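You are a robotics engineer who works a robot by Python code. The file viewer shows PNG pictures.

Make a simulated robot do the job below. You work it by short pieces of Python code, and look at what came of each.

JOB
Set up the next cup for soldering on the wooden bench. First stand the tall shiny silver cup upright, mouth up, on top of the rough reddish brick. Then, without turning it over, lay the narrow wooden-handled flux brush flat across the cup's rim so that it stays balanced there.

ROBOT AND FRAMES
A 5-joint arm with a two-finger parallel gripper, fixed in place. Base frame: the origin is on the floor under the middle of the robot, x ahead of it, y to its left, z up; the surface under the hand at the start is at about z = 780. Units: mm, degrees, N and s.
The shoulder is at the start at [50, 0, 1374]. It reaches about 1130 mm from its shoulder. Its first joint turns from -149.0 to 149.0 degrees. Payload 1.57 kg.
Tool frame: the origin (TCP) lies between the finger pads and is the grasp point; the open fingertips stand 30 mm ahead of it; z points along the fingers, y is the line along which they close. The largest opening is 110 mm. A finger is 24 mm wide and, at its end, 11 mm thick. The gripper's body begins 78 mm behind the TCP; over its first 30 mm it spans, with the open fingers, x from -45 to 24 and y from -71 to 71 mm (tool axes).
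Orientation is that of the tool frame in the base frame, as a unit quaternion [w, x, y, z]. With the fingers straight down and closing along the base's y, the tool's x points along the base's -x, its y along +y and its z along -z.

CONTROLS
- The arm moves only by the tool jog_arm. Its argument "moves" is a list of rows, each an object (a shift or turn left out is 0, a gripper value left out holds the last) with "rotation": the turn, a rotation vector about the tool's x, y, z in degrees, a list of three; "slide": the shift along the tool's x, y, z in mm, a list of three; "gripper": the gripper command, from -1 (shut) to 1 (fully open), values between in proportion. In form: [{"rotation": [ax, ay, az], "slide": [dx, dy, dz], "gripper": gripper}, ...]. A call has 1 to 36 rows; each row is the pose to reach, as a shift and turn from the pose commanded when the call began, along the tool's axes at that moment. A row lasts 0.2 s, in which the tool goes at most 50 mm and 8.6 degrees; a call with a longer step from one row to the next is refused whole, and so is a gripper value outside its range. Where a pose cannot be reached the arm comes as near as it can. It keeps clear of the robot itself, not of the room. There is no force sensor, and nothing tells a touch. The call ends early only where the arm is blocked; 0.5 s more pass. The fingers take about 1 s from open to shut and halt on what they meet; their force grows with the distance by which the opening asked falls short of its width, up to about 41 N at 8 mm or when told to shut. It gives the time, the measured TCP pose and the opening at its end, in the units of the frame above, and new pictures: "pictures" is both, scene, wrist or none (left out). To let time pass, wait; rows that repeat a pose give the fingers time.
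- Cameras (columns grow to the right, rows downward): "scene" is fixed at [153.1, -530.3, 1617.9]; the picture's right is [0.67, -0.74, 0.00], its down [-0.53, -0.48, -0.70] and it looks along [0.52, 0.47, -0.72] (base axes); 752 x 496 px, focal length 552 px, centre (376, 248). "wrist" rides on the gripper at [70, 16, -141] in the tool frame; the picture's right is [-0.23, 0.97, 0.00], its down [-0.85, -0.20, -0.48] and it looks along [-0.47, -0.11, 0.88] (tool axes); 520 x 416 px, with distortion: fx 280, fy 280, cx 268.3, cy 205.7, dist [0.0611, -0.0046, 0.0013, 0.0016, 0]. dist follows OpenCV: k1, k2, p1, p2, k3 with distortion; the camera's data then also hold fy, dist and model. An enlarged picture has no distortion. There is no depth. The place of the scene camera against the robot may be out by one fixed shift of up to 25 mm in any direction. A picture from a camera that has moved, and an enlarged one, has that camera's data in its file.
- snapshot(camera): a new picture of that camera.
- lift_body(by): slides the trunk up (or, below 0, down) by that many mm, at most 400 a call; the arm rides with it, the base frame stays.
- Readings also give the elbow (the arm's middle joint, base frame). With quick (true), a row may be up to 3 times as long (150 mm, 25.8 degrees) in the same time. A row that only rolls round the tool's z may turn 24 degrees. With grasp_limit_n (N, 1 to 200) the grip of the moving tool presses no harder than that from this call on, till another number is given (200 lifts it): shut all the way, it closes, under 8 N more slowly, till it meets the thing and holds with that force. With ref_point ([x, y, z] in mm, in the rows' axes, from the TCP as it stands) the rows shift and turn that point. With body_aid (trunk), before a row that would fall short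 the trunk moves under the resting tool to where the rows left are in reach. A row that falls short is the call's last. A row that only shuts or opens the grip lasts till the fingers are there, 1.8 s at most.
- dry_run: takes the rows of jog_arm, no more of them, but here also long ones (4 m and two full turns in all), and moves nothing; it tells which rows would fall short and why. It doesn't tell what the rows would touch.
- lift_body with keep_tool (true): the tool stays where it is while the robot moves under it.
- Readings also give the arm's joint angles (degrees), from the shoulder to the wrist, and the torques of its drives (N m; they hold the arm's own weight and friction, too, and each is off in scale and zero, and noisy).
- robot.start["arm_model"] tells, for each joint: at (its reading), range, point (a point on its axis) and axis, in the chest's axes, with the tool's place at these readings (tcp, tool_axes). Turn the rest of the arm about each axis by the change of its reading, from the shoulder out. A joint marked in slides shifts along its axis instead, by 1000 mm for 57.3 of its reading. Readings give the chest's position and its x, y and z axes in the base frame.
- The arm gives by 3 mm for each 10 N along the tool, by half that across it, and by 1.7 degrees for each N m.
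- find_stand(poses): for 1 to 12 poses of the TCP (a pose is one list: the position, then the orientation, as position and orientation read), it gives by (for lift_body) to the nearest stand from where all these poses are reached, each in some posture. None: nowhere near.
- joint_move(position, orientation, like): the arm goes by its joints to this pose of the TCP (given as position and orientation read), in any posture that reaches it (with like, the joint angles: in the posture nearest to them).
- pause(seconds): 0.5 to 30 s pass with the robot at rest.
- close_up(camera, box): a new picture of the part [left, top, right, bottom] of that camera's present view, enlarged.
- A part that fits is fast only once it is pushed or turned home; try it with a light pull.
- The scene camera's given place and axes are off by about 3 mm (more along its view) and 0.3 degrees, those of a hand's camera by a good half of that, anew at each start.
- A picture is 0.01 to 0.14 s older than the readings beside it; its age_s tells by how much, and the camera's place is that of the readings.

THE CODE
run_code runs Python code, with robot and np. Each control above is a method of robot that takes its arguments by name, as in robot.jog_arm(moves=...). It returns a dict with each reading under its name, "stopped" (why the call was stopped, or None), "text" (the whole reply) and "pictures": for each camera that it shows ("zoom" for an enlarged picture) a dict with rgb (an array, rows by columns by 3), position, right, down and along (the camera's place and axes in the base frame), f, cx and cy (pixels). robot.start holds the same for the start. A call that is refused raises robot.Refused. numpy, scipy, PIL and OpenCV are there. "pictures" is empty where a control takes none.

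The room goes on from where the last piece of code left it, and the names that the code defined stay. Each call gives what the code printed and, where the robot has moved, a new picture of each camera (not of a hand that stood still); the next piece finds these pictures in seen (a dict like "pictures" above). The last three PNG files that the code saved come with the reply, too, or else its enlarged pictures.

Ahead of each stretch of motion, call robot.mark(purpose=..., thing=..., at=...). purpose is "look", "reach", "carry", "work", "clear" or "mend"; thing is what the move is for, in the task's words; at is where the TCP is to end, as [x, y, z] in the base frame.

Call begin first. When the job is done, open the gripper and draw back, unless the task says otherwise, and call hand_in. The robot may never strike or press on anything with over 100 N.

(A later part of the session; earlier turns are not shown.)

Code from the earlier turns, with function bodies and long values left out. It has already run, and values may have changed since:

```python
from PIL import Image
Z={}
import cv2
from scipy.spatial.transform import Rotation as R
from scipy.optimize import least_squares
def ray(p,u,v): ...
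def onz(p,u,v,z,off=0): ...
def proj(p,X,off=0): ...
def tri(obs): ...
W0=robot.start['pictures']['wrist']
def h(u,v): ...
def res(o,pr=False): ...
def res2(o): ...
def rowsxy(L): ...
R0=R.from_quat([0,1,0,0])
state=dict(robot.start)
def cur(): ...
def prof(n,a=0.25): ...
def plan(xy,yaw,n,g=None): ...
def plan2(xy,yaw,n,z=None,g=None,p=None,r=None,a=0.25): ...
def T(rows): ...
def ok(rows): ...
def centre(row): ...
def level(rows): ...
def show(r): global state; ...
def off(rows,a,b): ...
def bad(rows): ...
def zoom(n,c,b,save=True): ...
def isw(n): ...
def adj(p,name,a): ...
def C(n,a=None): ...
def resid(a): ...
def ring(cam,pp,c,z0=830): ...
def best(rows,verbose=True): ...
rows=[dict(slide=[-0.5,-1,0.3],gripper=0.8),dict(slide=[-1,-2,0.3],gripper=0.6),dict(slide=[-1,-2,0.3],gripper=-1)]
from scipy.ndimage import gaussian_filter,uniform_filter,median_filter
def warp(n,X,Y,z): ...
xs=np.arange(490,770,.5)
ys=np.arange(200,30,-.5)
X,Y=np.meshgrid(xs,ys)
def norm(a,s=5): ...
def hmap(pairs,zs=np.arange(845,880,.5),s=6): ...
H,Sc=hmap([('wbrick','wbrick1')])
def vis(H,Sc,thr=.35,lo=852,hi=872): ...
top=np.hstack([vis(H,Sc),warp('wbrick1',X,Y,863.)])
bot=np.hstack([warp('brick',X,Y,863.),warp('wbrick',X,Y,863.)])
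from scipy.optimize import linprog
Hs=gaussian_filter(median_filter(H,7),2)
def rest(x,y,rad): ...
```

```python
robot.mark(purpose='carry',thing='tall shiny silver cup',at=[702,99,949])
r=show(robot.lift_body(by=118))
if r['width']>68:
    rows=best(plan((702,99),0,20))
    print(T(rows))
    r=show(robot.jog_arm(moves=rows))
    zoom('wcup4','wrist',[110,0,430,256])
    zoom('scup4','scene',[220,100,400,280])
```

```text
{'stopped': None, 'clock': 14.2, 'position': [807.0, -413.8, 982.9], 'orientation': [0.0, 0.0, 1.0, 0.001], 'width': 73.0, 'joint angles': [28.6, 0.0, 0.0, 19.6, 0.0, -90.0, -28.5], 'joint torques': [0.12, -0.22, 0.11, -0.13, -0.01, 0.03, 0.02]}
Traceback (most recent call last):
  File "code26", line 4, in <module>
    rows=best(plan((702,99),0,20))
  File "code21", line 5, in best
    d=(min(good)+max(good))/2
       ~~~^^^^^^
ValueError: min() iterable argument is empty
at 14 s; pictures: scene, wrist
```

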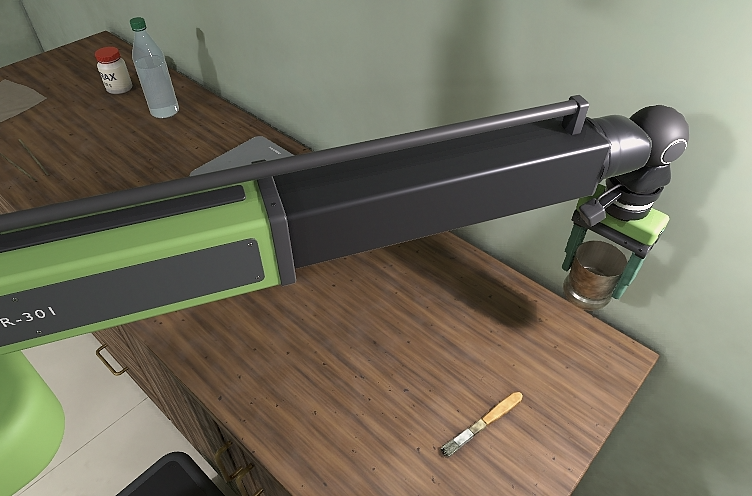

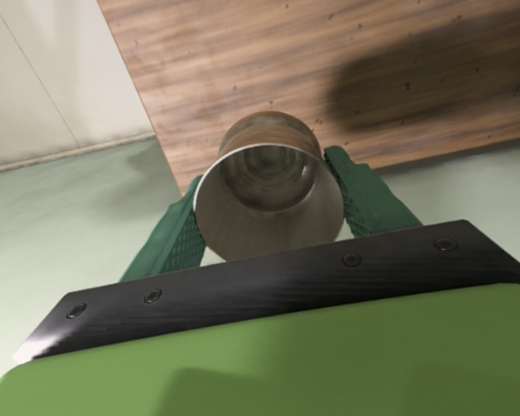

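```python
def badset(rows):
    b=bad(rows); return set() if b=='-' else {int(x) for x in b.replace(',',' ').split()}
def best(rows,verbose=True):
    ds=np.arange(-6,6.1,.5); B=[badset(off(rows,d,d)) for d in ds]
    out=[];W=[]
    for i,w in enumerate(rows):
        g=[d for d,b in zip(ds,B) if i+1 not in b]
        W.append((float(min(g)),float(max(g))) if g else None)
        out.append(dict(w,slide=[w['slide'][0],w['slide'][1],float((min(g)+max(g))/2) if g else 0.]))
    if verbose: print(W)
    return out
for n in (16,20,26):
    rows=best(plan((702,99),0,n));print(n,T(rows))
```

```text
[(-2.0, 2.5), (-2.0, 2.5), (-3.0, 2.0), (-2.5, 2.0), (-4.0, 0.5), (-4.0, 0.5), (-3.5, 1.0), (-3.0, 2.0), (-3.5, 1.0), (-3.0, 1.5), (-3.0, 1.5), (-2.5, 2.0), (-1.5, 3.5), (0.0, 5.0), (-0.5, 4.5), (-0.5, 5.0)]
16 every row is in reach
[(-2.0, 2.5), (-2.0, 2.5), (-2.5, 2.0), (-2.5, 2.0), (-4.0, 1.0), (-4.0, 1.0), (-3.5, 1.0), (-3.0, 2.0), (-3.5, 1.0), (-3.0, 2.0), (-3.0, 2.0), (-2.5, 2.5), (-1.5, 3.5), (0.0, 5.0), (-0.5, 4.5), (1.0, 6.0), (0.5, 5.5), (0.5, 5.0), (0.0, 4.0), (-1.0, 3.5)]
20 every row is in reach
[(-2.5, 3.0), (-2.0, 2.5), (-2.5, 2.0), (-2.5, 2.0), (-3.5, 1.0), (-3.5, 1.0), (-3.0, 1.5), (-2.5, 2.0), (-3.5, 1.5), (-3.0, 2.0), (-3.0, 2.0), (-2.0, 2.5), (-1.5, 3.5), (-0.5, 5.0), (-0.5, 4.5), (0.5, 6.0), (0.0, 5.5), (0.0, 5.0), (0.0, 4.5), (-1.5, 3.0), (0.0, 5.0), (-1.0, 4.0), (-1.0, 4.0), (-1.0, 3.5), (-0.5, 5.0), (-1.0, 4.0)]
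26 every row is in reach
at 14 s; pictures: scene, wrist
```

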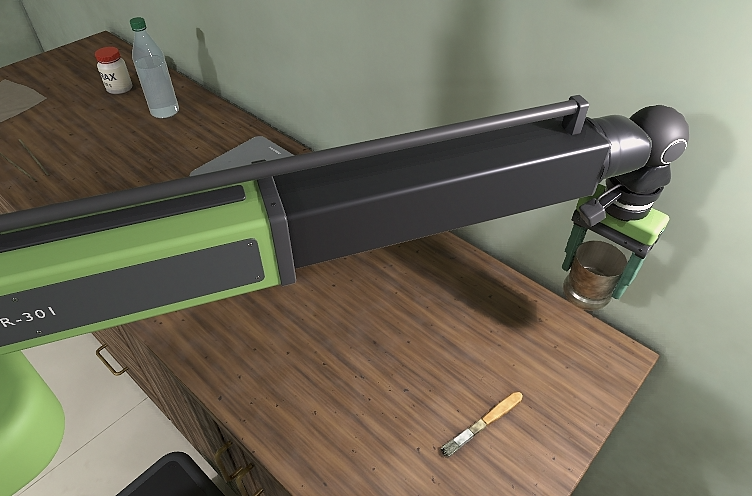

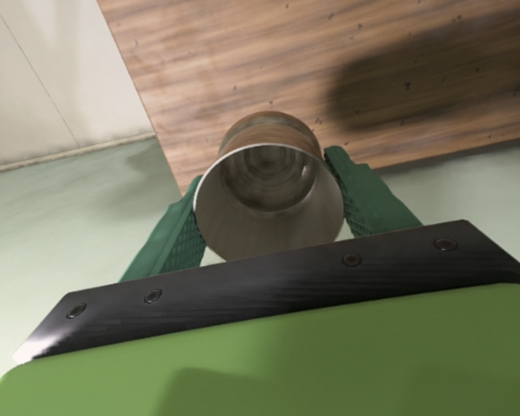

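```python
def hedge(rows):
    b=best(rows,False)
    for k in (.5,.7,1):
        q=[dict(w,slide=[w['slide'][0],w['slide'][1],w['slide'][2]*k]) for w in b]
        if ok(q): return q
    return b
def go(xy,yaw,n,g=None,**kw):
    r=show(robot.jog_arm(moves=hedge(plan(xy,yaw,n,g)),**kw));return r
r=go((702,99),0,16)
zoom('wcup4','wrist',[110,0,430,256])
zoom('scup4','scene',[220,100,400,280])
```

```text
{'stopped': None, 'clock': 16.3, 'position': [750.9, -134.3, 982.7], 'orientation': [-0.002, -0.003, 1.0, 0.002], 'width': 72.1, 'joint angles': [10.9, 0.0, 0.0, 11.1, 0.0, -90.2, -11.3], 'joint torques': [-0.11, -0.21, 0.05, 0.13, 0.05, -0.1, 0.03]}
!! out of reach, approached as far as the arm can: row 9 (row 9: the arm can't take that pose from this posture; short by 21.0 mm and 0.0 degrees)
at 16 s; pictures: scene, wrist, wcup4.png, scup4.png
```

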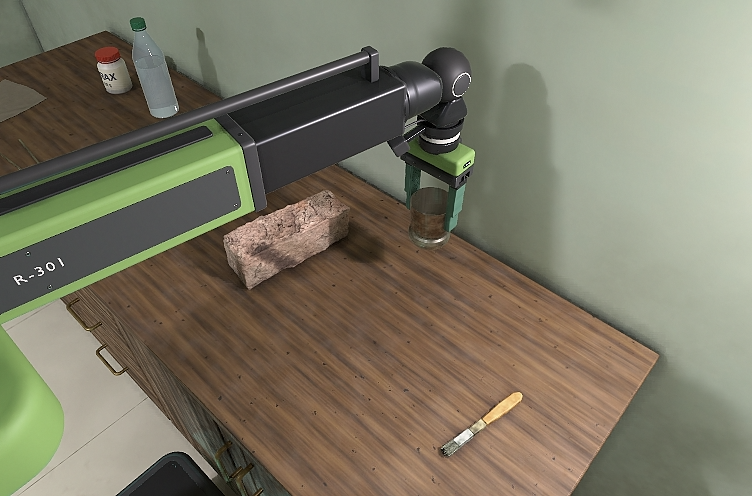

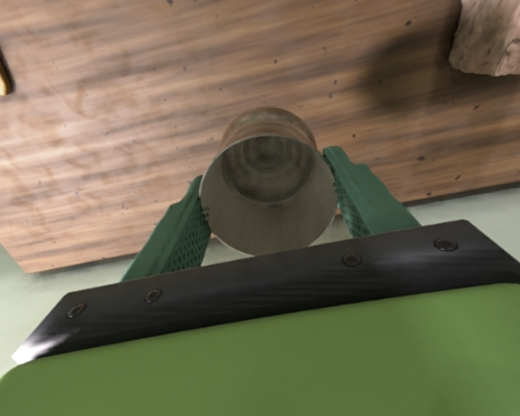

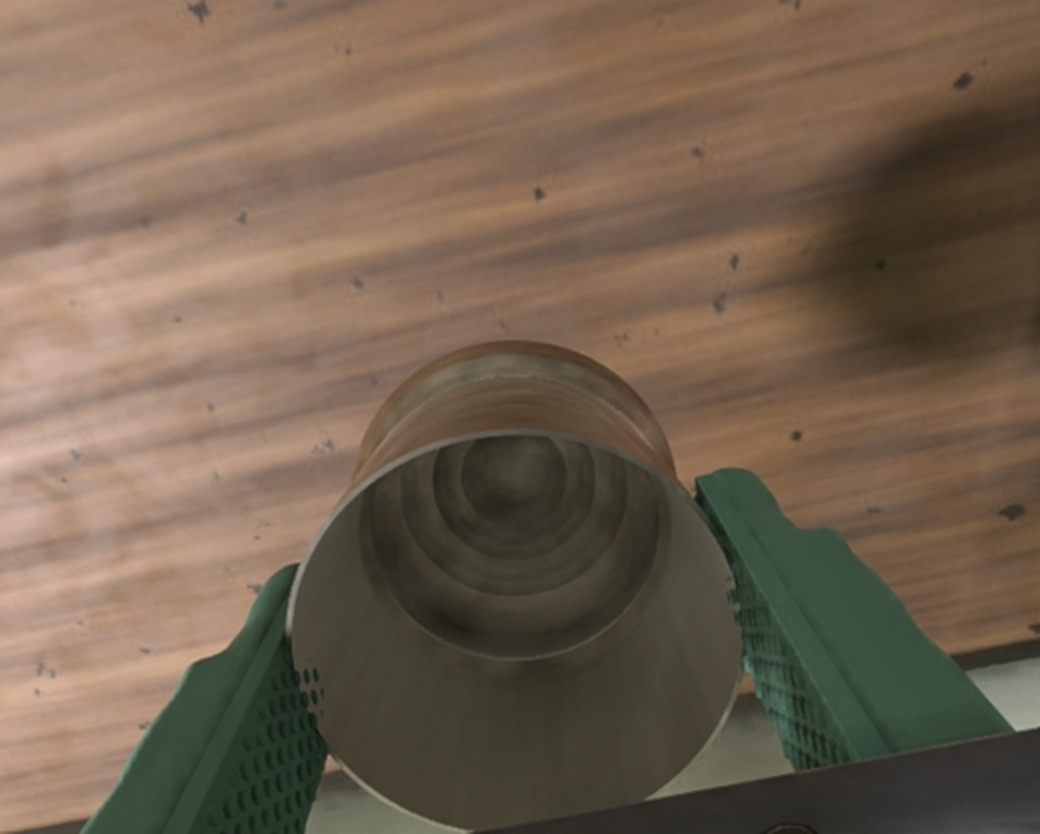

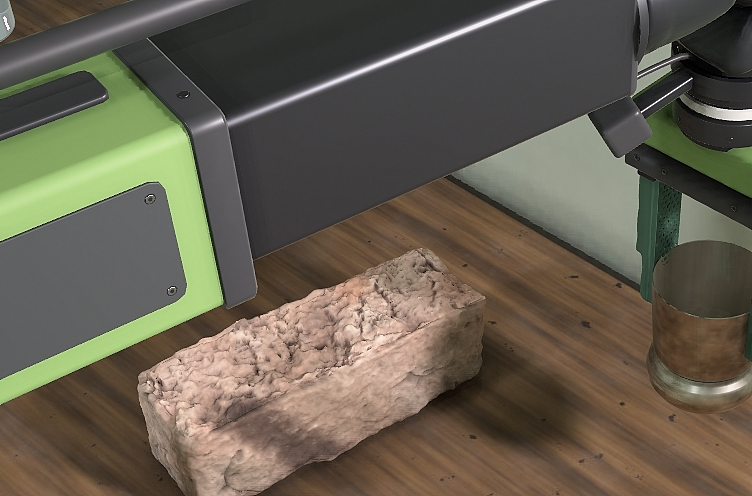

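```python
print(state['text'])
zoom('wcup4b','wrist',[130,60,410,284])
zoom('scup4b','scene',[385,150,485,260])
print(robot.snapshot(camera='wrist')['text'])
def circfit(cam,pp,rad=37.5,x0=None):
    def f(a):
        Q=np.array([onz(cam,*uv,a[2]) for uv in pp]);return np.hypot(Q[:,0]-a[0],Q[:,1]-a[1])-rad
    s=least_squares(f,x0);return s.x,s.fun
def tcp_of(cam):
    B=np.c_[cam['right'],cam['down'],cam['along']]
    B0=np.c_[W0['right'],W0['down'],W0['along']]
    Rr=B@np.linalg.inv(B0)
    return cam['position']+Rr@(np.array([760.9,293.6,1136.6])-W0['position'])
a=circfit(C('wcup3'),[h(*p) for p in [(237,550),(520,309),(798,560),(300,400),(730,388),(330,730),(775,655)]],x0=[807,-413,882]);print(a,a[0]-tcp_of(Z['wcup3']))
a=circfit(C('wcup4'),[h(*p) for p in [(291,620),(515,432),(742,620),(345,495),(690,500),(400,806),(690,755)]],x0=[750,-134,990]);print(a,a[0]-tcp_of(Z['wcup4']))
```

```text
clock: 16.3
position: [750.9, -134.3, 982.7]
orientation: [-0.002, -0.003, 1.0, 0.002]
width: 72.1
joint angles: [10.9, 0.0, 0.0, 11.1, 0.0, -90.2, -11.3]
joint torques: [-0.11, -0.21, 0.05, 0.13, 0.05, -0.1, 0.03]
elbow: [653.0, -116.0, 1221.0]
out of reach, approached as far as the arm can: row 9 (row 9: the arm can't take that pose from this posture; short by 21.0 mm and 0.0 degrees)
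joints allow a turn about the tool's z of: [180.0, -160.0]
trunk travel left (down, up): [-715.0, 255.0]
chest position: [-0.1, 0.4, 1221.1]
chest axes: [[1.0, -0.0001, 0.0], [0.0001, 1.0, 0.0001], [0.0, -0.0001, 1.0]]
taken
(array([ 807.17, -412.67,  883.54]), array([ 0.21, -0.14, -0.27, -0.03,  0.16, -0.17,  0.23])) [ 0.18 -1.74 19.38]
(array([ 748.45, -136.91,  987.4 ]), array([-0.27, -0.45,  0.24,  0.28,  0.34,  0.3 , -0.47])) [-0.26 -2.44  4.14]
at 16 s; pictures: wcup4b.png, scup4b.png
```

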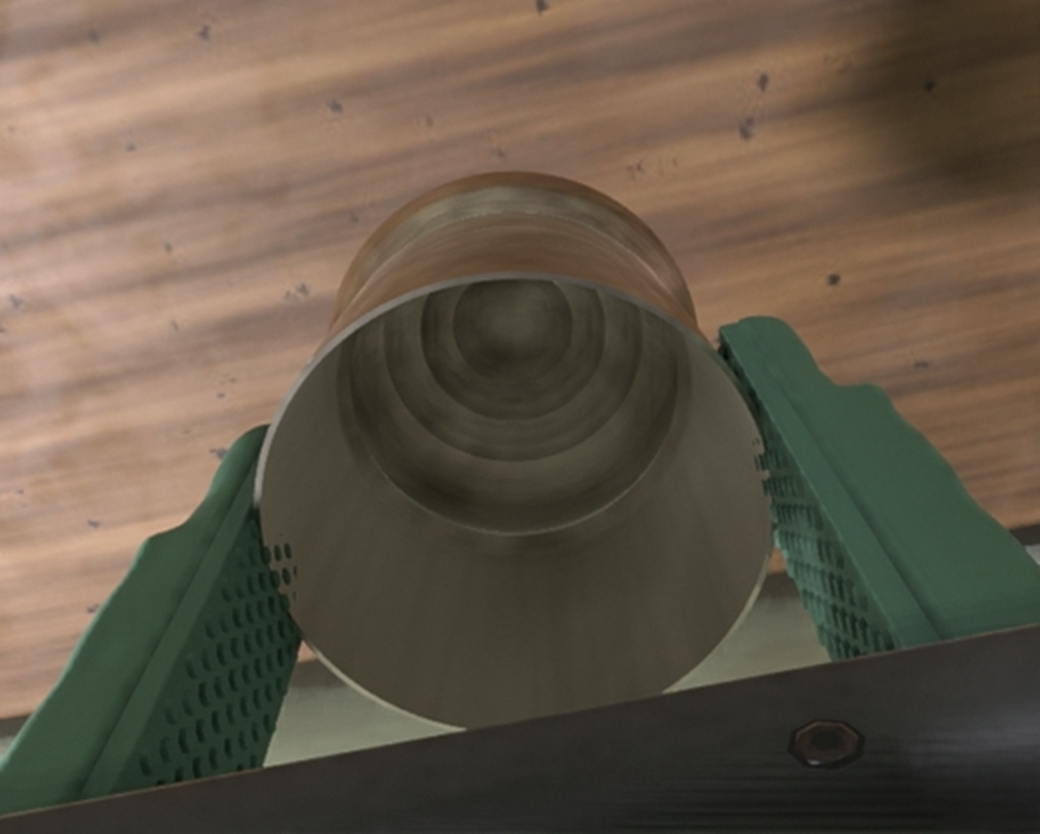

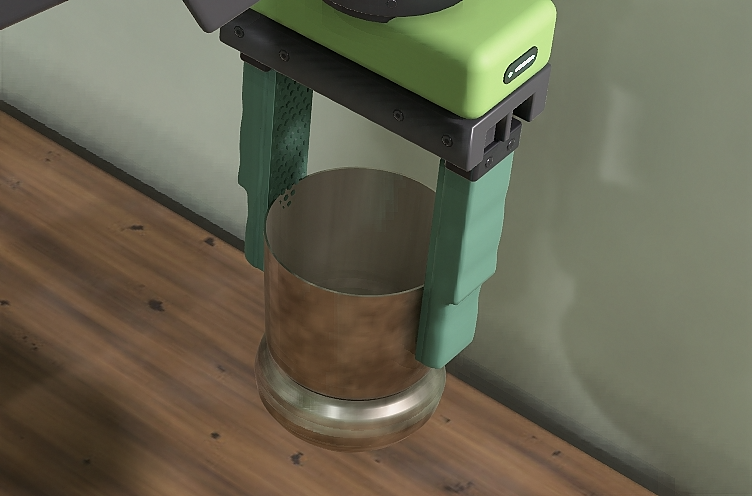

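```python
def centre(row):
    g=[dz for dz in np.arange(-6,6.1,0.5).tolist() if ok([dict(slide=[row['slide'][0],row['slide'][1],dz],rotation=row.get('rotation',[0,0,0]))])]
    return (min(g)+max(g))/2
def mk(xy,yaw,n,g=None,a=.3):
    rows=plan2(xy,yaw,n,g=g,a=a)
    z0=centre(rows[0])-.25; z1=centre(rows[-1])-.25
    print('z',z0,z1,rows[-1])
    return off(rows,z0,z1)
robot.mark(purpose='mend',thing='tall shiny silver cup',at=[751,-134,998])
r=show(robot.lift_body(by=15))
rows=mk((702,100.5),0,14)
for w in rows: w['gripper']=-1
robot.mark(purpose='carry',thing='tall shiny silver cup',at=[702,100,964])
r=show(robot.jog_arm(moves=rows,grasp_limit_n=36))
zoom('wcup5','wrist',[110,0,430,256])
zoom('scup5','scene',[220,100,400,280])
```

```text
{'stopped': None, 'clock': 17.1, 'position': [750.7, -133.9, 997.1], 'orientation': [-0.002, -0.003, 1.0, 0.002], 'width': 72.1, 'joint angles': [10.9, 0.0, 0.0, 11.1, 0.1, -90.2, -11.3], 'joint torques': [0.47, -0.19, 0.12, 0.28, 0.04, 0.0, 0.0]}
z 0.0 -1.5 {'slide': [47.29048256179649, 234.68571114291055, 1.1301523874094141], 'rotation': [0.22918181936124032, -0.22918181936124032, 0.3437727290418604]}
{'stopped': None, 'clock': 18.6, 'position': [733.3, -53.6, 997.9], 'orientation': [0.001, -0.004, 1.0, -0.003], 'width': 72.0, 'joint angles': [4.3, 0.0, 0.0, 9.5, -0.3, -89.8, -4.7], 'joint torques': [-0.59, -0.21, 0.1, 0.12, 0.07, -0.09, 0.06]}
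!! out of reach, approached as far as the arm can: row 6 (row 6: the arm can't take that pose from this posture; short by 13.0 mm and 0.0 degrees)
at 19 s; pictures: scene, wrist, wcup5.png, scup5.png
```

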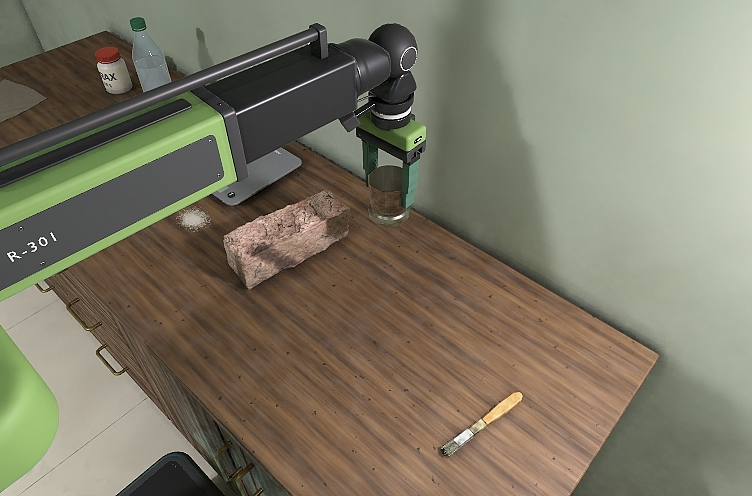

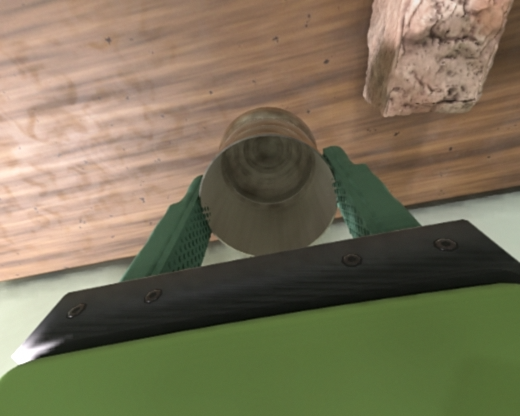

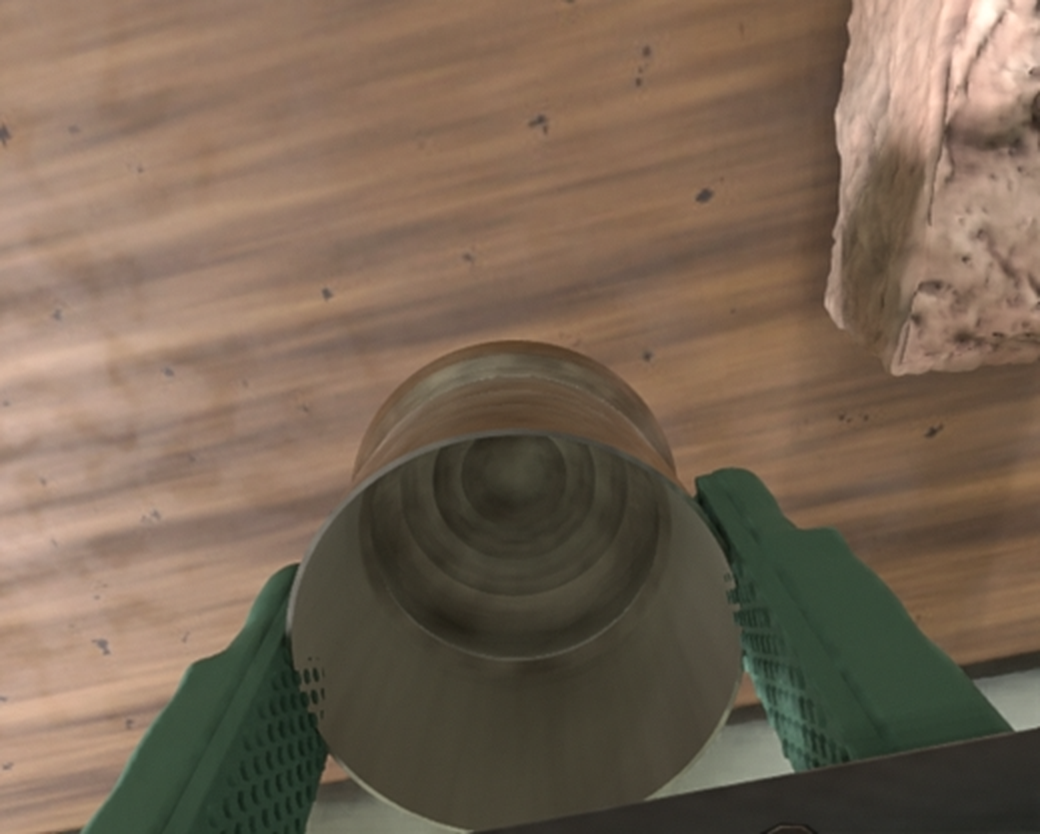

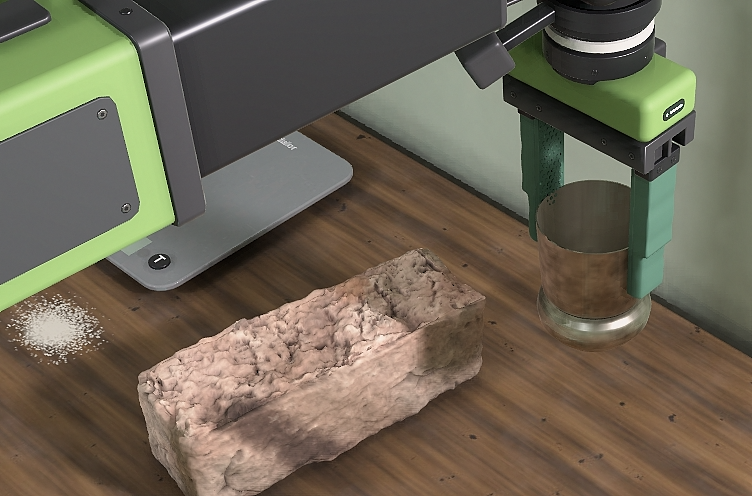

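```python
zoom('wbrick2','wrist',[350,0,520,136])
print(state['chest position'])
def quat(yaw):
    q=(R.from_euler('z',yaw,degrees=True)*R0).as_quat();return [float(q[3]),float(q[0]),float(q[1]),float(q[2])]
def jm(xy,yaw):
    z=state['chest position'][2]-237.9
    a=-np.degrees(np.arctan2(xy[1],xy[0]-50)); e=(np.hypot(xy[0]-50,xy[1])-520)/17.453
    like=[float(a),0,0,float(e),0,-90,float(-a-yaw)]
    print(like)
    return show(robot.joint_move(position=[float(xy[0]),float(xy[1]),float(z)],orientation=quat(yaw),like=like))
r=jm((702,100.5),0)
print(r['text'])
zoom('wcup6','wrist',[110,0,430,256])
zoom('scup6','scene',[220,100,400,280])
```

```text
[-1.3, -0.5, 1234.6]
[-8.762670208252935, 0, 0, 8.004361500442993, 0, -90, 8.762670208252935]
{'stopped': None, 'clock': 19.9, 'position': [702.9, 100.4, 998.6], 'orientation': [0.001, 0.0, 1.0, -0.003], 'width': 72.0, 'joint angles': [-8.9, 0.0, 0.0, 8.0, -0.3, -89.9, 9.0], 'joint torques': [0.37, -0.18, 0.11, 0.41, 0.06, -0.09, -0.02]}
clock: 19.9
position: [702.9, 100.4, 998.6]
orientation: [0.001, 0.0, 1.0, -0.003]
width: 72.0
joint angles: [-8.9, 0.0, 0.0, 8.0, -0.3, -89.9, 9.0]
joint torques: [0.37, -0.18, 0.11, 0.41, 0.06, -0.09, -0.02]
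elbow: [601.2, 85.5, 1237.4]
trunk travel left (down, up): [-730.0, 240.0]
chest position: [-1.2, -0.5, 1235.2]
chest axes: [[1.0, 0.0, -0.0001], [0.0, 1.0, 0.0001], [0.0001, -0.0001, 1.0]]
at 20 s; pictures: scene, wrist, wbrick2.png, wcup6.png, scup6.png
```

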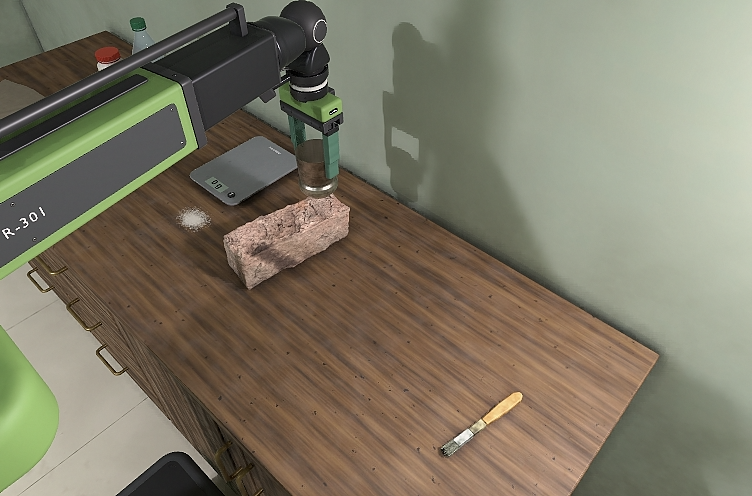

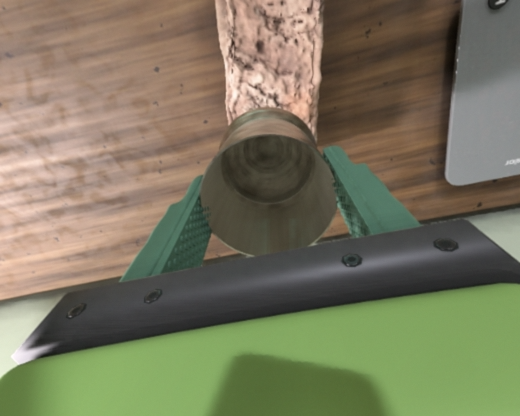

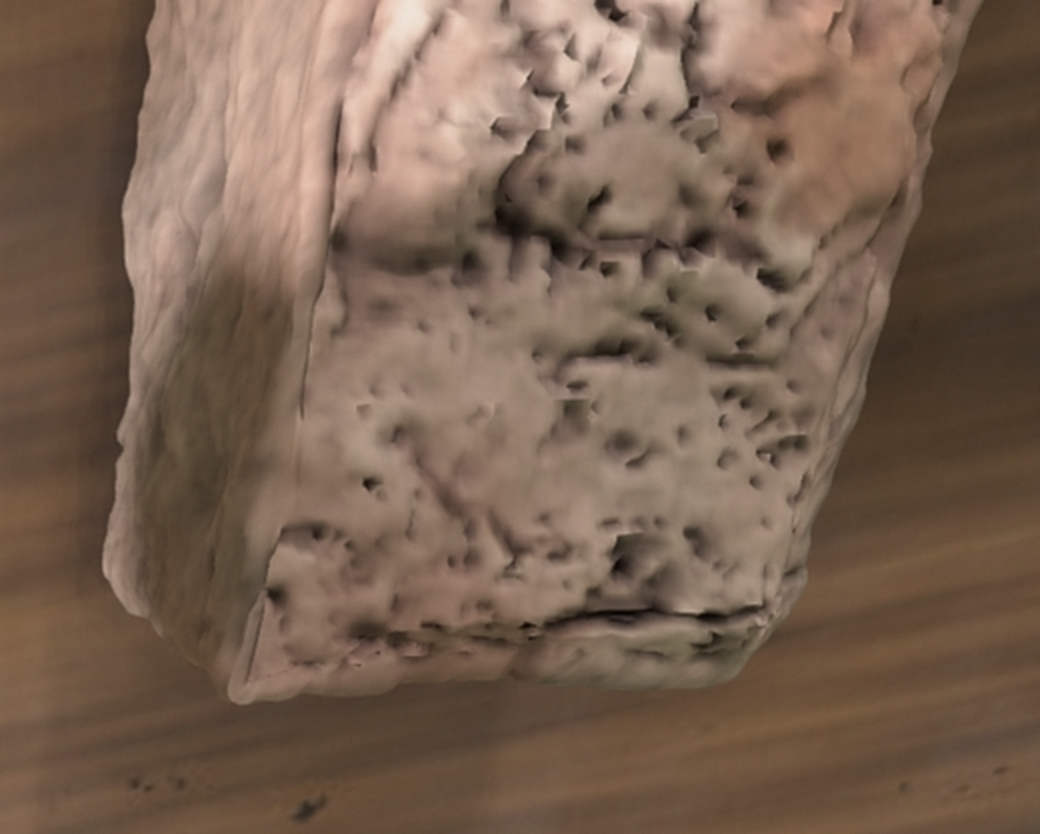

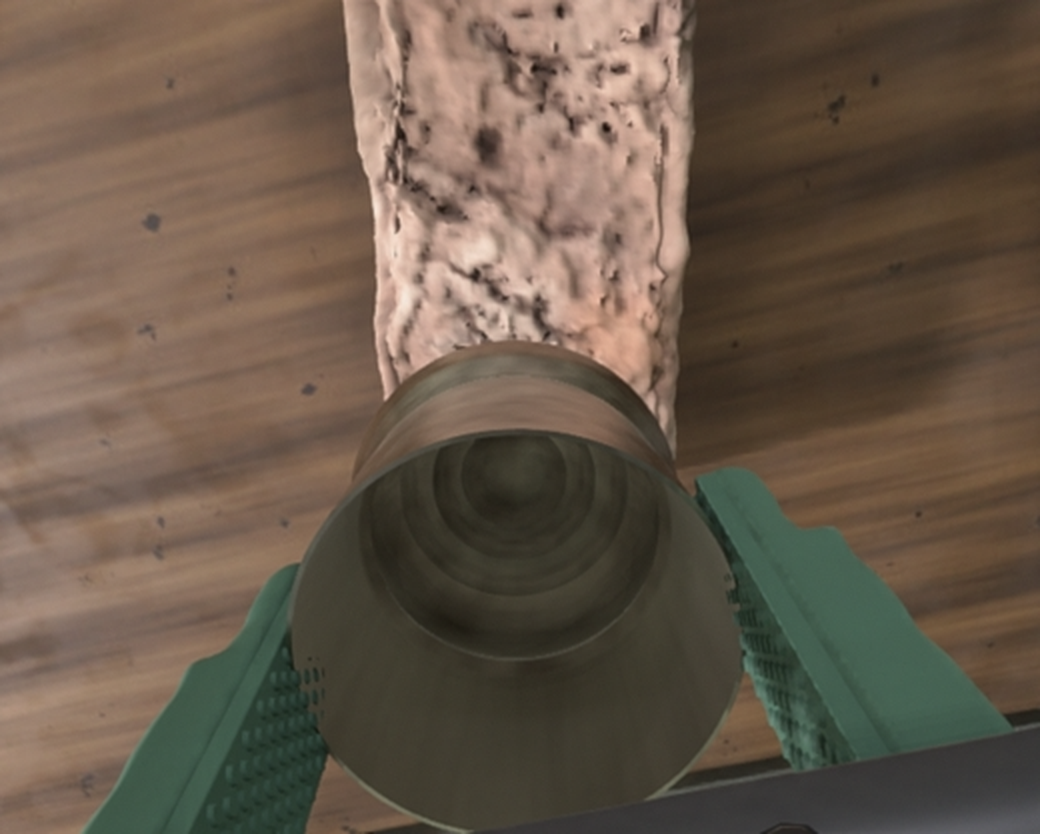

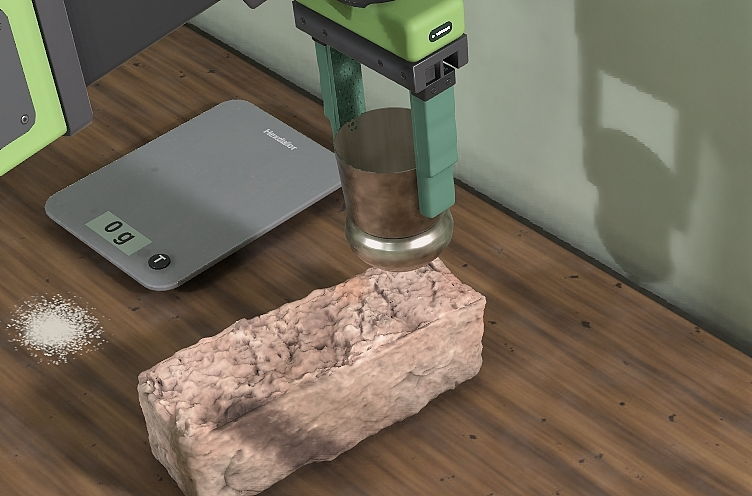

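```python
def T3(obs): 
    X,e=tri([(C(n)['position'],ray(C(n),*h(*uv))) for n,uv in obs]);return np.r_[X,max(e)]
print('table by brick')
print(T3([('wbrick',(876,155)),('wbrick1',(935,97)),('wcup6',(836,106))]))
print(T3([('wbrick',(8,306)),('wbrick1',(48,250)),('wcup6',(152,222))]))
print(T3([('wbrick',(648,820)),('wbrick1',(642,771)),('wbrick2',(307,810))]))
print(T3([('wbrick1',(274,486)),('wcup6',(309,389)),('wcup5',(704,195))]))
print('brick')
print(T3([('wbrick',(283,192)),('wbrick1',(414,121)),('wcup6',(487,146))]))
print(T3([('wbrick',(420,175)),('wbrick1',(555,101)),('wcup6',(606,128))]))
print(T3([('wbrick',(376,482)),('wbrick1',(481,417)),('wbrick2',(597,200))]))
print(T3([('wbrick',(457,385)),('wbrick1',(575,321)),('wbrick2',(778,150))]))
print(T3([('wbrick',(504,682)),('wbrick1',(580,622)),('wbrick2',(622,562))]))
print('table by cup')
print(T3([('wcup',(273,99)),('wcup3',(329,165)),('wcup2',(357,150))]))
print(T3([('wtab',(686,477)),('wcup3',(995,295)),('wcup2',(968,270))]))
print(T3([('wcup',(82,435)),('wcup3',(184,434)),('wcup2',(219,404))]))
# cup tilt in hand: inner bottom circle
for n,pp in (('wcup3',[(458,345),(581,345),(519,400)]),('wcup6',[(462,473),(566,473),(514,522)])):
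    t=tcp_of(Z[n])
    for dz in ((-72,-75) if n=='wcup3' else (-87,-90)):
        Q=np.array([onz(C(n),*h(*uv),t[2]+dz) for uv in pp])
        f=least_squares(lambda a:np.hypot(Q[:,0]-a[0],Q[:,1]-a[1])-a[2],[t[0],t[1],13]);print(n,t,dz,f.x[:2]-t[:2],f.x[2])
```

```text
table by brick
[639.8  218.51 785.13   1.06]
[620.63 -13.41 786.     1.12]
[786.11  94.42 783.31   0.16]
[686.84  19.63 783.35   1.14]
brick
[625.79 107.28 864.3    0.75]
[629.26 137.75 865.39   0.8 ]
[682.84 101.22 866.96   0.19]
[673.36 126.74 864.04   9.25]
[730.77 108.75 864.73   0.45]
table by cup
[ 761.93 -442.71  777.97    1.05]
[ 818.76 -311.35  783.11    0.88]
[ 809.6  -491.9   783.37    0.82]
wcup3 [ 806.99 -410.93  864.16] -72 [-3.59 -0.56] 12.88261656211529
wcup3 [ 806.99 -410.93  864.16] -75 [-2.65 -0.77] 13.063636623970694
wcup6 [701.33 100.85 998.45] -87 [-3.67 -2.45] 13.078211726873073
wcup6 [701.33 100.85 998.45] -90 [-2.79 -2.68] 13.250056921498434
at 20 s; pictures: none, as the robot has not moved
```

```python
r=show(robot.lift_body(by=963-998.0))
print(r['chest position'],r['trunk travel left (down, up)'])
zoom('wcup7','wrist',[110,0,430,256])
zoom('scup7','scene',[265,135,385,245])
print(tcp_of(Z['wcup7']))
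```

```text
{'stopped': None, 'clock': 21.0, 'position': [701.3, 100.3, 963.3], 'orientation': [0.002, 0.0, 1.0, -0.003], 'width': 72.2, 'joint angles': [-8.8, 0.0, 0.0, 8.0, -0.3, -90.0, 8.9], 'joint torques': [-0.39, -0.2, 0.09, -2.24, 0.35, -0.44, 0.02]}
[-2.4, -0.1, 1199.9] [-695.0, 275.0]
[700.47 100.36 963.23]
at 21 s; pictures: scene, wrist, wcup7.png, scup7.png
```

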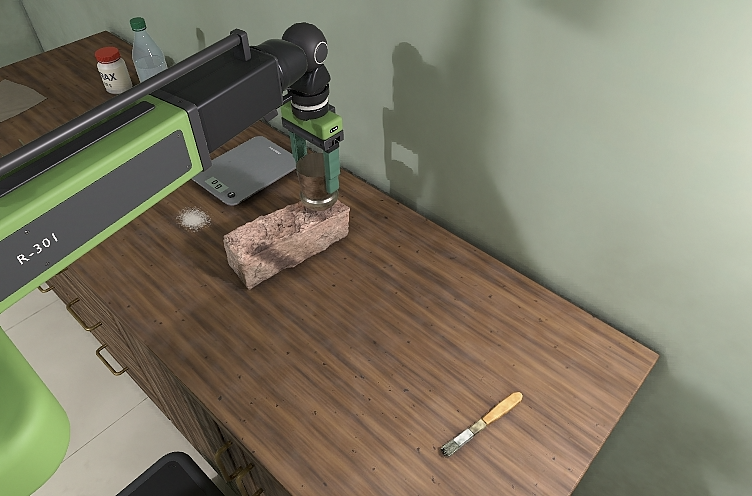

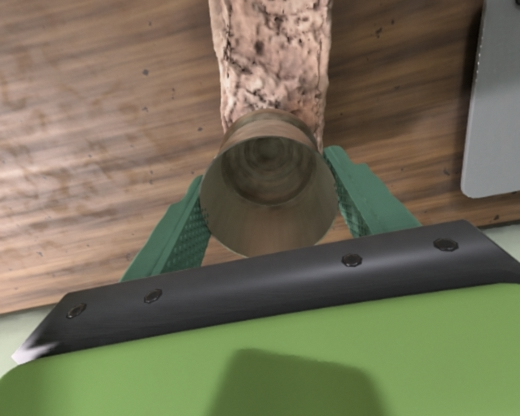

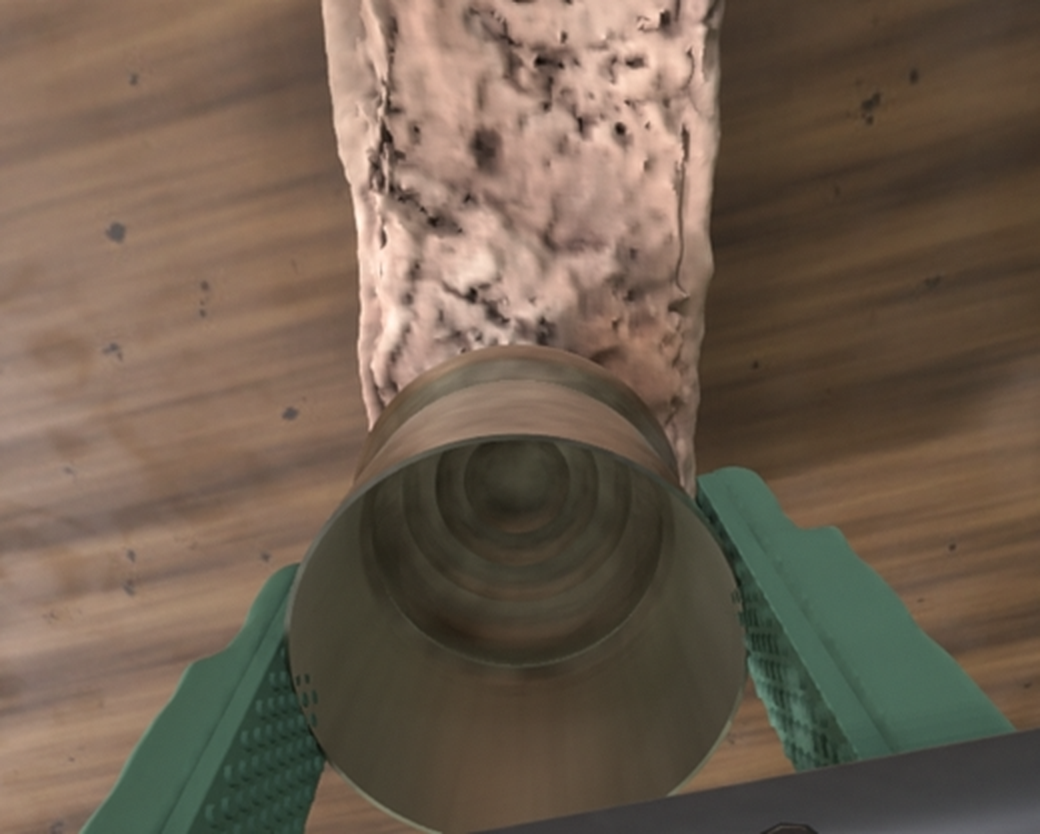

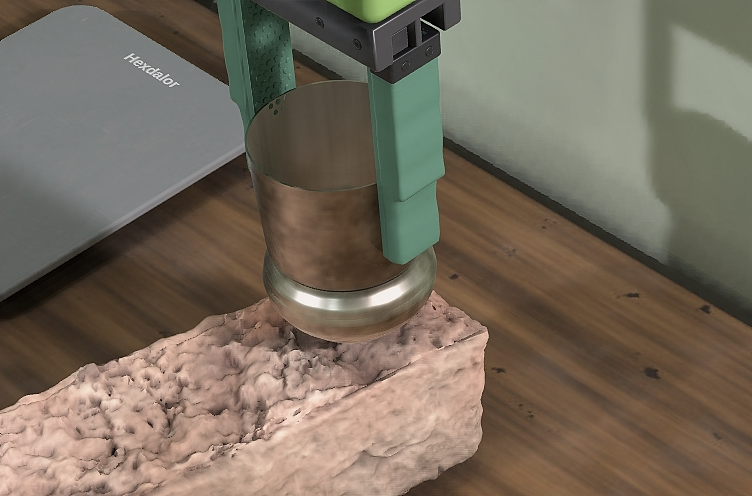

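```python
robot.mark(purpose='clear',thing='tall shiny silver cup',at=[701,100,1030])
r=show(robot.jog_arm(moves=[dict(gripper=0.42),dict(gripper=0.75)]))
zoom('wcup8','wrist',[110,0,430,256])
zoom('scup8','scene',[265,135,385,245])
```

```text
{'stopped': None, 'clock': 22.0, 'position': [701.5, 99.7, 961.3], 'orientation': [-0.001, 0.001, 1.0, 0.001], 'width': 95.9, 'joint angles': [-8.7, 0.0, 0.0, 8.0, 0.1, -90.1, 8.8], 'joint torques': [-0.3, -0.16, 0.09, -0.04, -0.02, 0.01, 0.03]}
at 22 s; pictures: scene, wrist, wcup8.png, scup8.png
```

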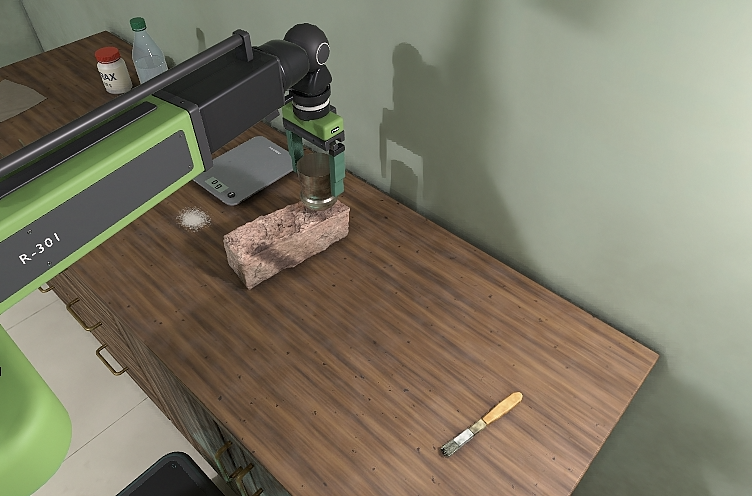

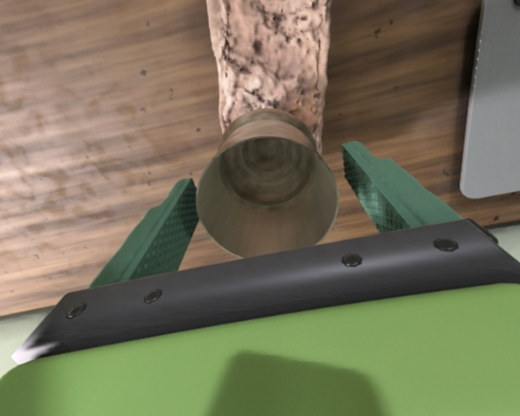

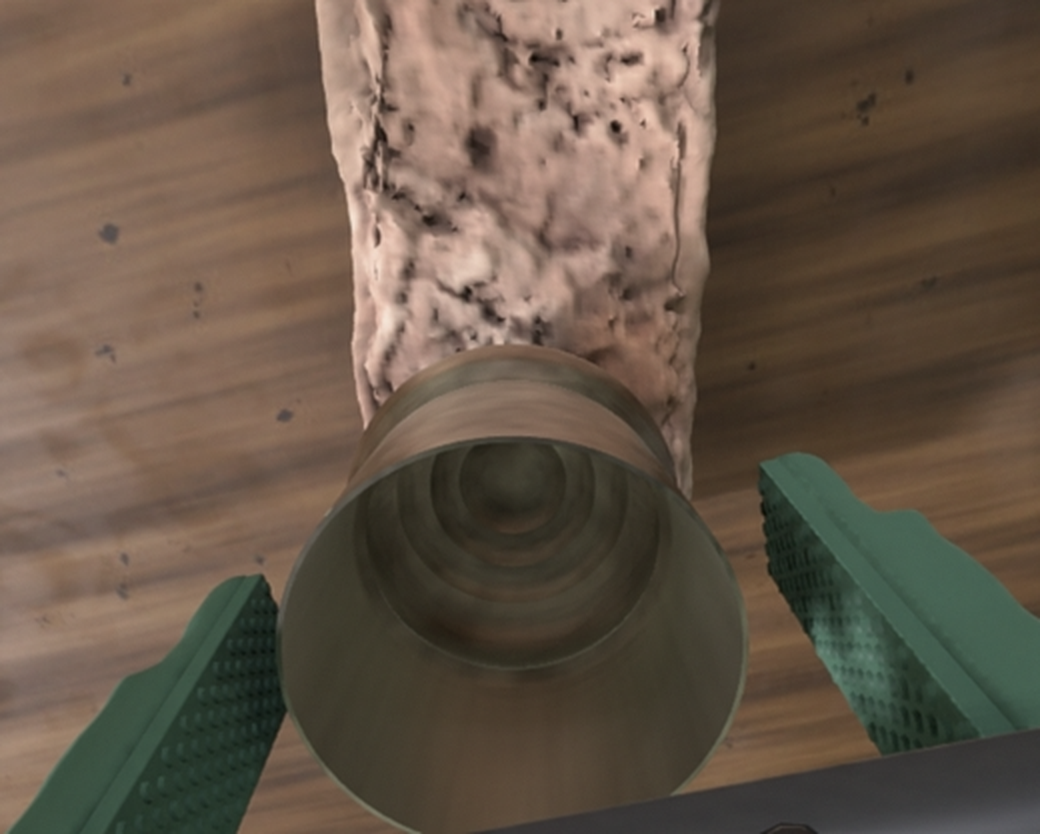

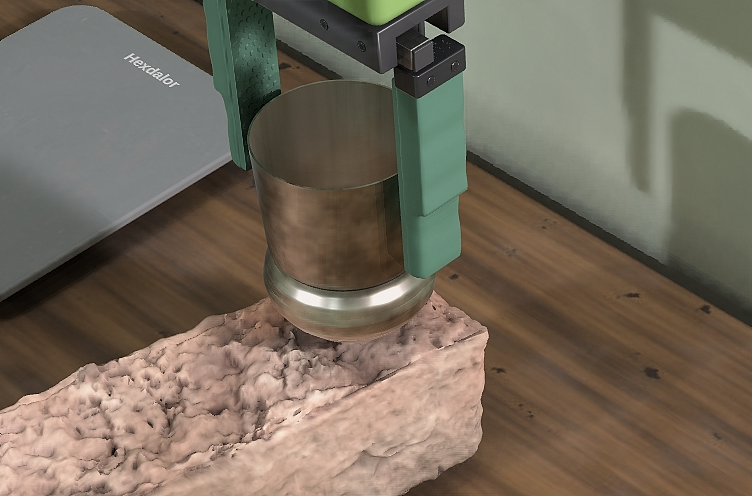

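```python
r=show(robot.lift_body(by=66))
zoom('wcup9','wrist',[160,50,380,226])
zoom('scup9','scene',[265,125,385,235])
zoom('brush2','scene',[430,382,534,466])
cb=C('brush')
for nm,uv in dict(tip=(196,378),f0a=(243,319),f0b=(273,352),f1a=(318,265),f1b=(344,293),o1a=(382,218),o1b=(408,247),hwa=(470,140),hwb=(500,180),end=(580,90)).items():
    print(nm,onz(cb,*uv,791))
print('side bottom',onz(cb,273,365,782),onz(cb,344,306,782),onz(cb,411,253,782))
```

```text
{'stopped': None, 'clock': 23.3, 'position': [701.2, 100.4, 1028.1], 'orientation': [-0.001, 0.001, 1.0, 0.001], 'width': 95.9, 'joint angles': [-8.7, 0.0, 0.0, 8.0, 0.1, -90.1, 8.8], 'joint torques': [0.45, -0.19, 0.06, 0.02, 0.04, 0.01, 0.0]}
tip [ 496.42 -376.64  791.  ]
f0a [ 521.24 -375.98  791.  ]
f0b [ 518.93 -389.15  791.  ]
f1a [ 551.44 -382.79  791.  ]
f1b [ 549.33 -394.22  791.  ]
o1a [ 578.18 -388.59  791.  ]
o1b [ 575.56 -400.31  791.  ]
hwa [ 620.11 -394.16  791.  ]
hwb [ 614.7  -409.17  791.  ]
end [ 659.92 -410.95  791.  ]
side bottom [ 519.55 -389.94  782.  ] [ 550.13 -395.09  782.  ] [ 579.14 -400.62  782.  ]
at 23 s; pictures: scene, wrist, wcup9.png, scup9.png, brush2.png
```

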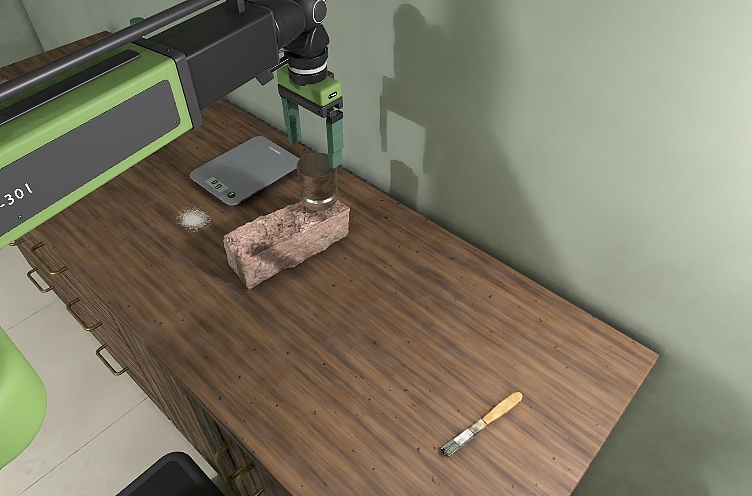

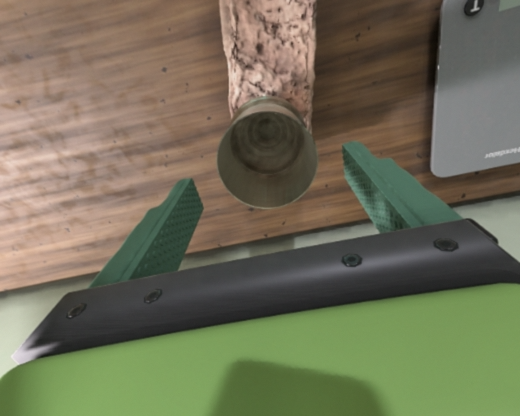

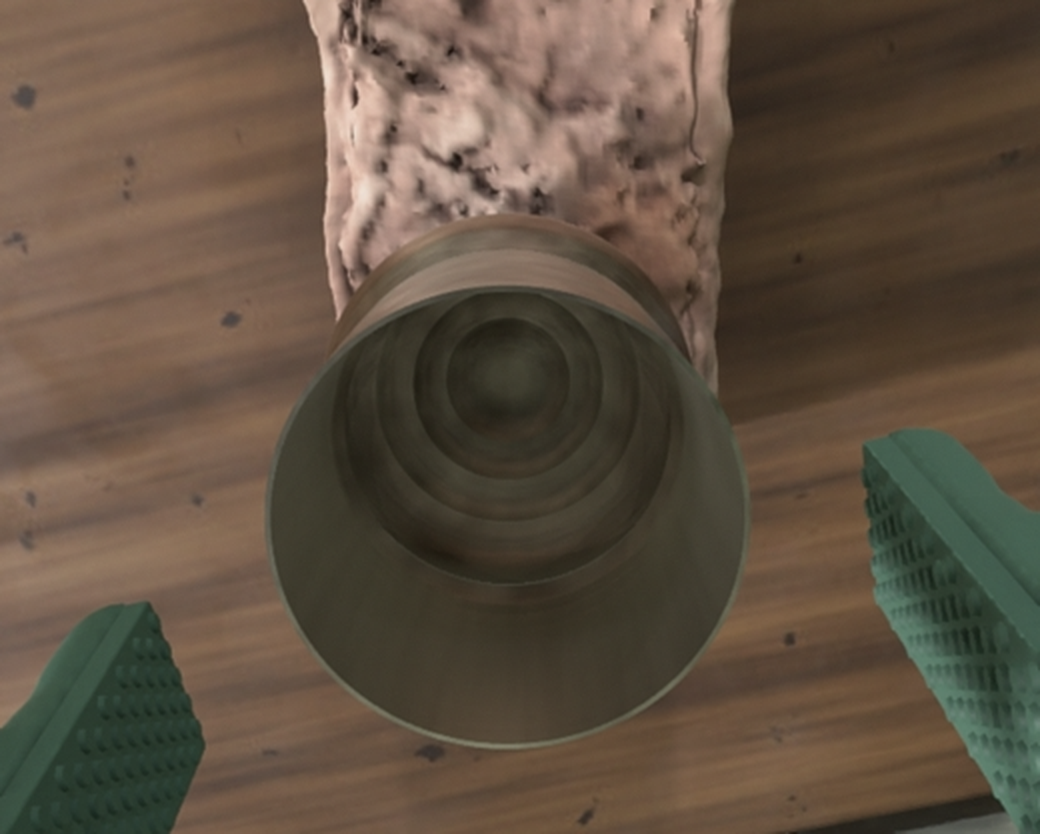

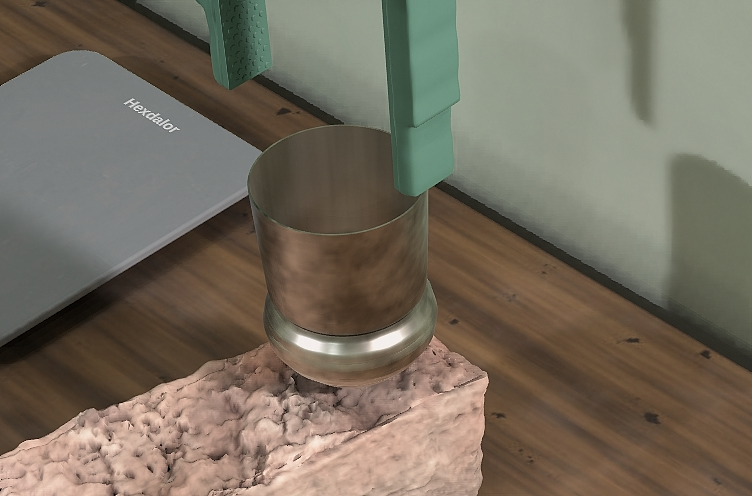

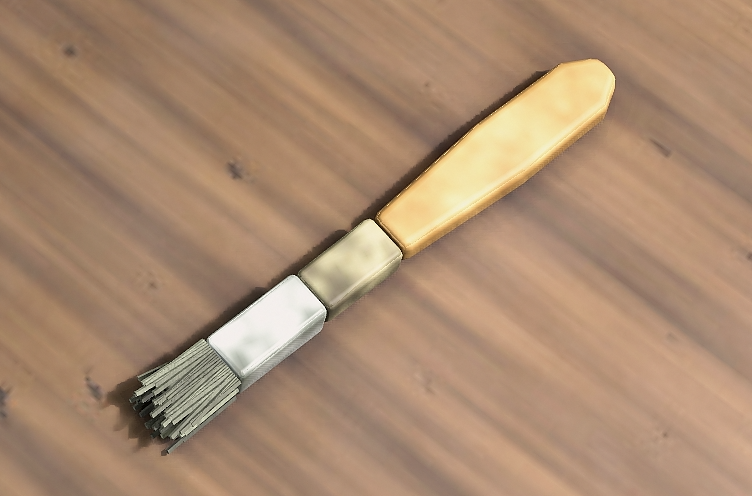

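```python
rim9=[h(*p) for p in [(268,520),(747,520),(508,289),(508,746),(338,353),(678,353),(340,682),(676,682)]]
print('cup rim',circfit(C('wcup9'),rim9,x0=[701,100,970]),tcp_of(Z['wcup9']))
print('scene rim',circfit(C('scup9'),[(248,182),(340,125),(335,235),(280,139),(275,219),(400,216),(385,132)],x0=[701,100,970]))
robot.mark(purpose='reach',thing='narrow wooden-handled flux brush',at=[566,-392,814])
r=jm((566,-392),-12)
zoom('wb1','wrist',[150,0,390,192],save=False)
r=show(robot.lift_body(by=865-state['position'][2]))
zoom('wb2','wrist',[110,0,430,256])
zoom('sb2','scene',[400,330,580,480])
```

```text
cup rim (array([701.22,  98.04, 972.32]), array([-0.12, -0.19, -0.19, -0.09,  0.12,  0.24,  0.11,  0.1 ])) [ 701.47  101.16 1029.4 ]
scene rim (array([707.22, 106.49, 964.07]), array([ 0.04, -0.07,  0.66,  0.65, -0.95,  0.08, -0.46]))
[37.22357080509048, 0, 0, 7.33469005680455, 0, -90, -25.223570805090482]
{'stopped': None, 'clock': 25.9, 'position': [565.0, -391.9, 1028.2], 'orientation': [0.001, 0.104, 0.995, 0.003], 'width': 95.9, 'joint angles': [37.4, 0.0, 0.0, 7.3, 0.2, -90.1, -25.4], 'joint torques': [-0.01, -0.2, 0.06, -0.05, -0.09, 0.07, 0.06]}
{'stopped': None, 'clock': 28.2, 'position': [566.5, -392.2, 864.2], 'orientation': [0.0, 0.104, 0.995, 0.002], 'width': 95.9, 'joint angles': [37.3, 0.0, 0.0, 7.4, 0.2, -90.1, -25.3], 'joint torques': [0.44, -0.17, 0.04, 0.19, 0.03, -0.04, 0.0]}
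at 28 s; pictures: scene, wrist, wb2.png, sb2.png
```

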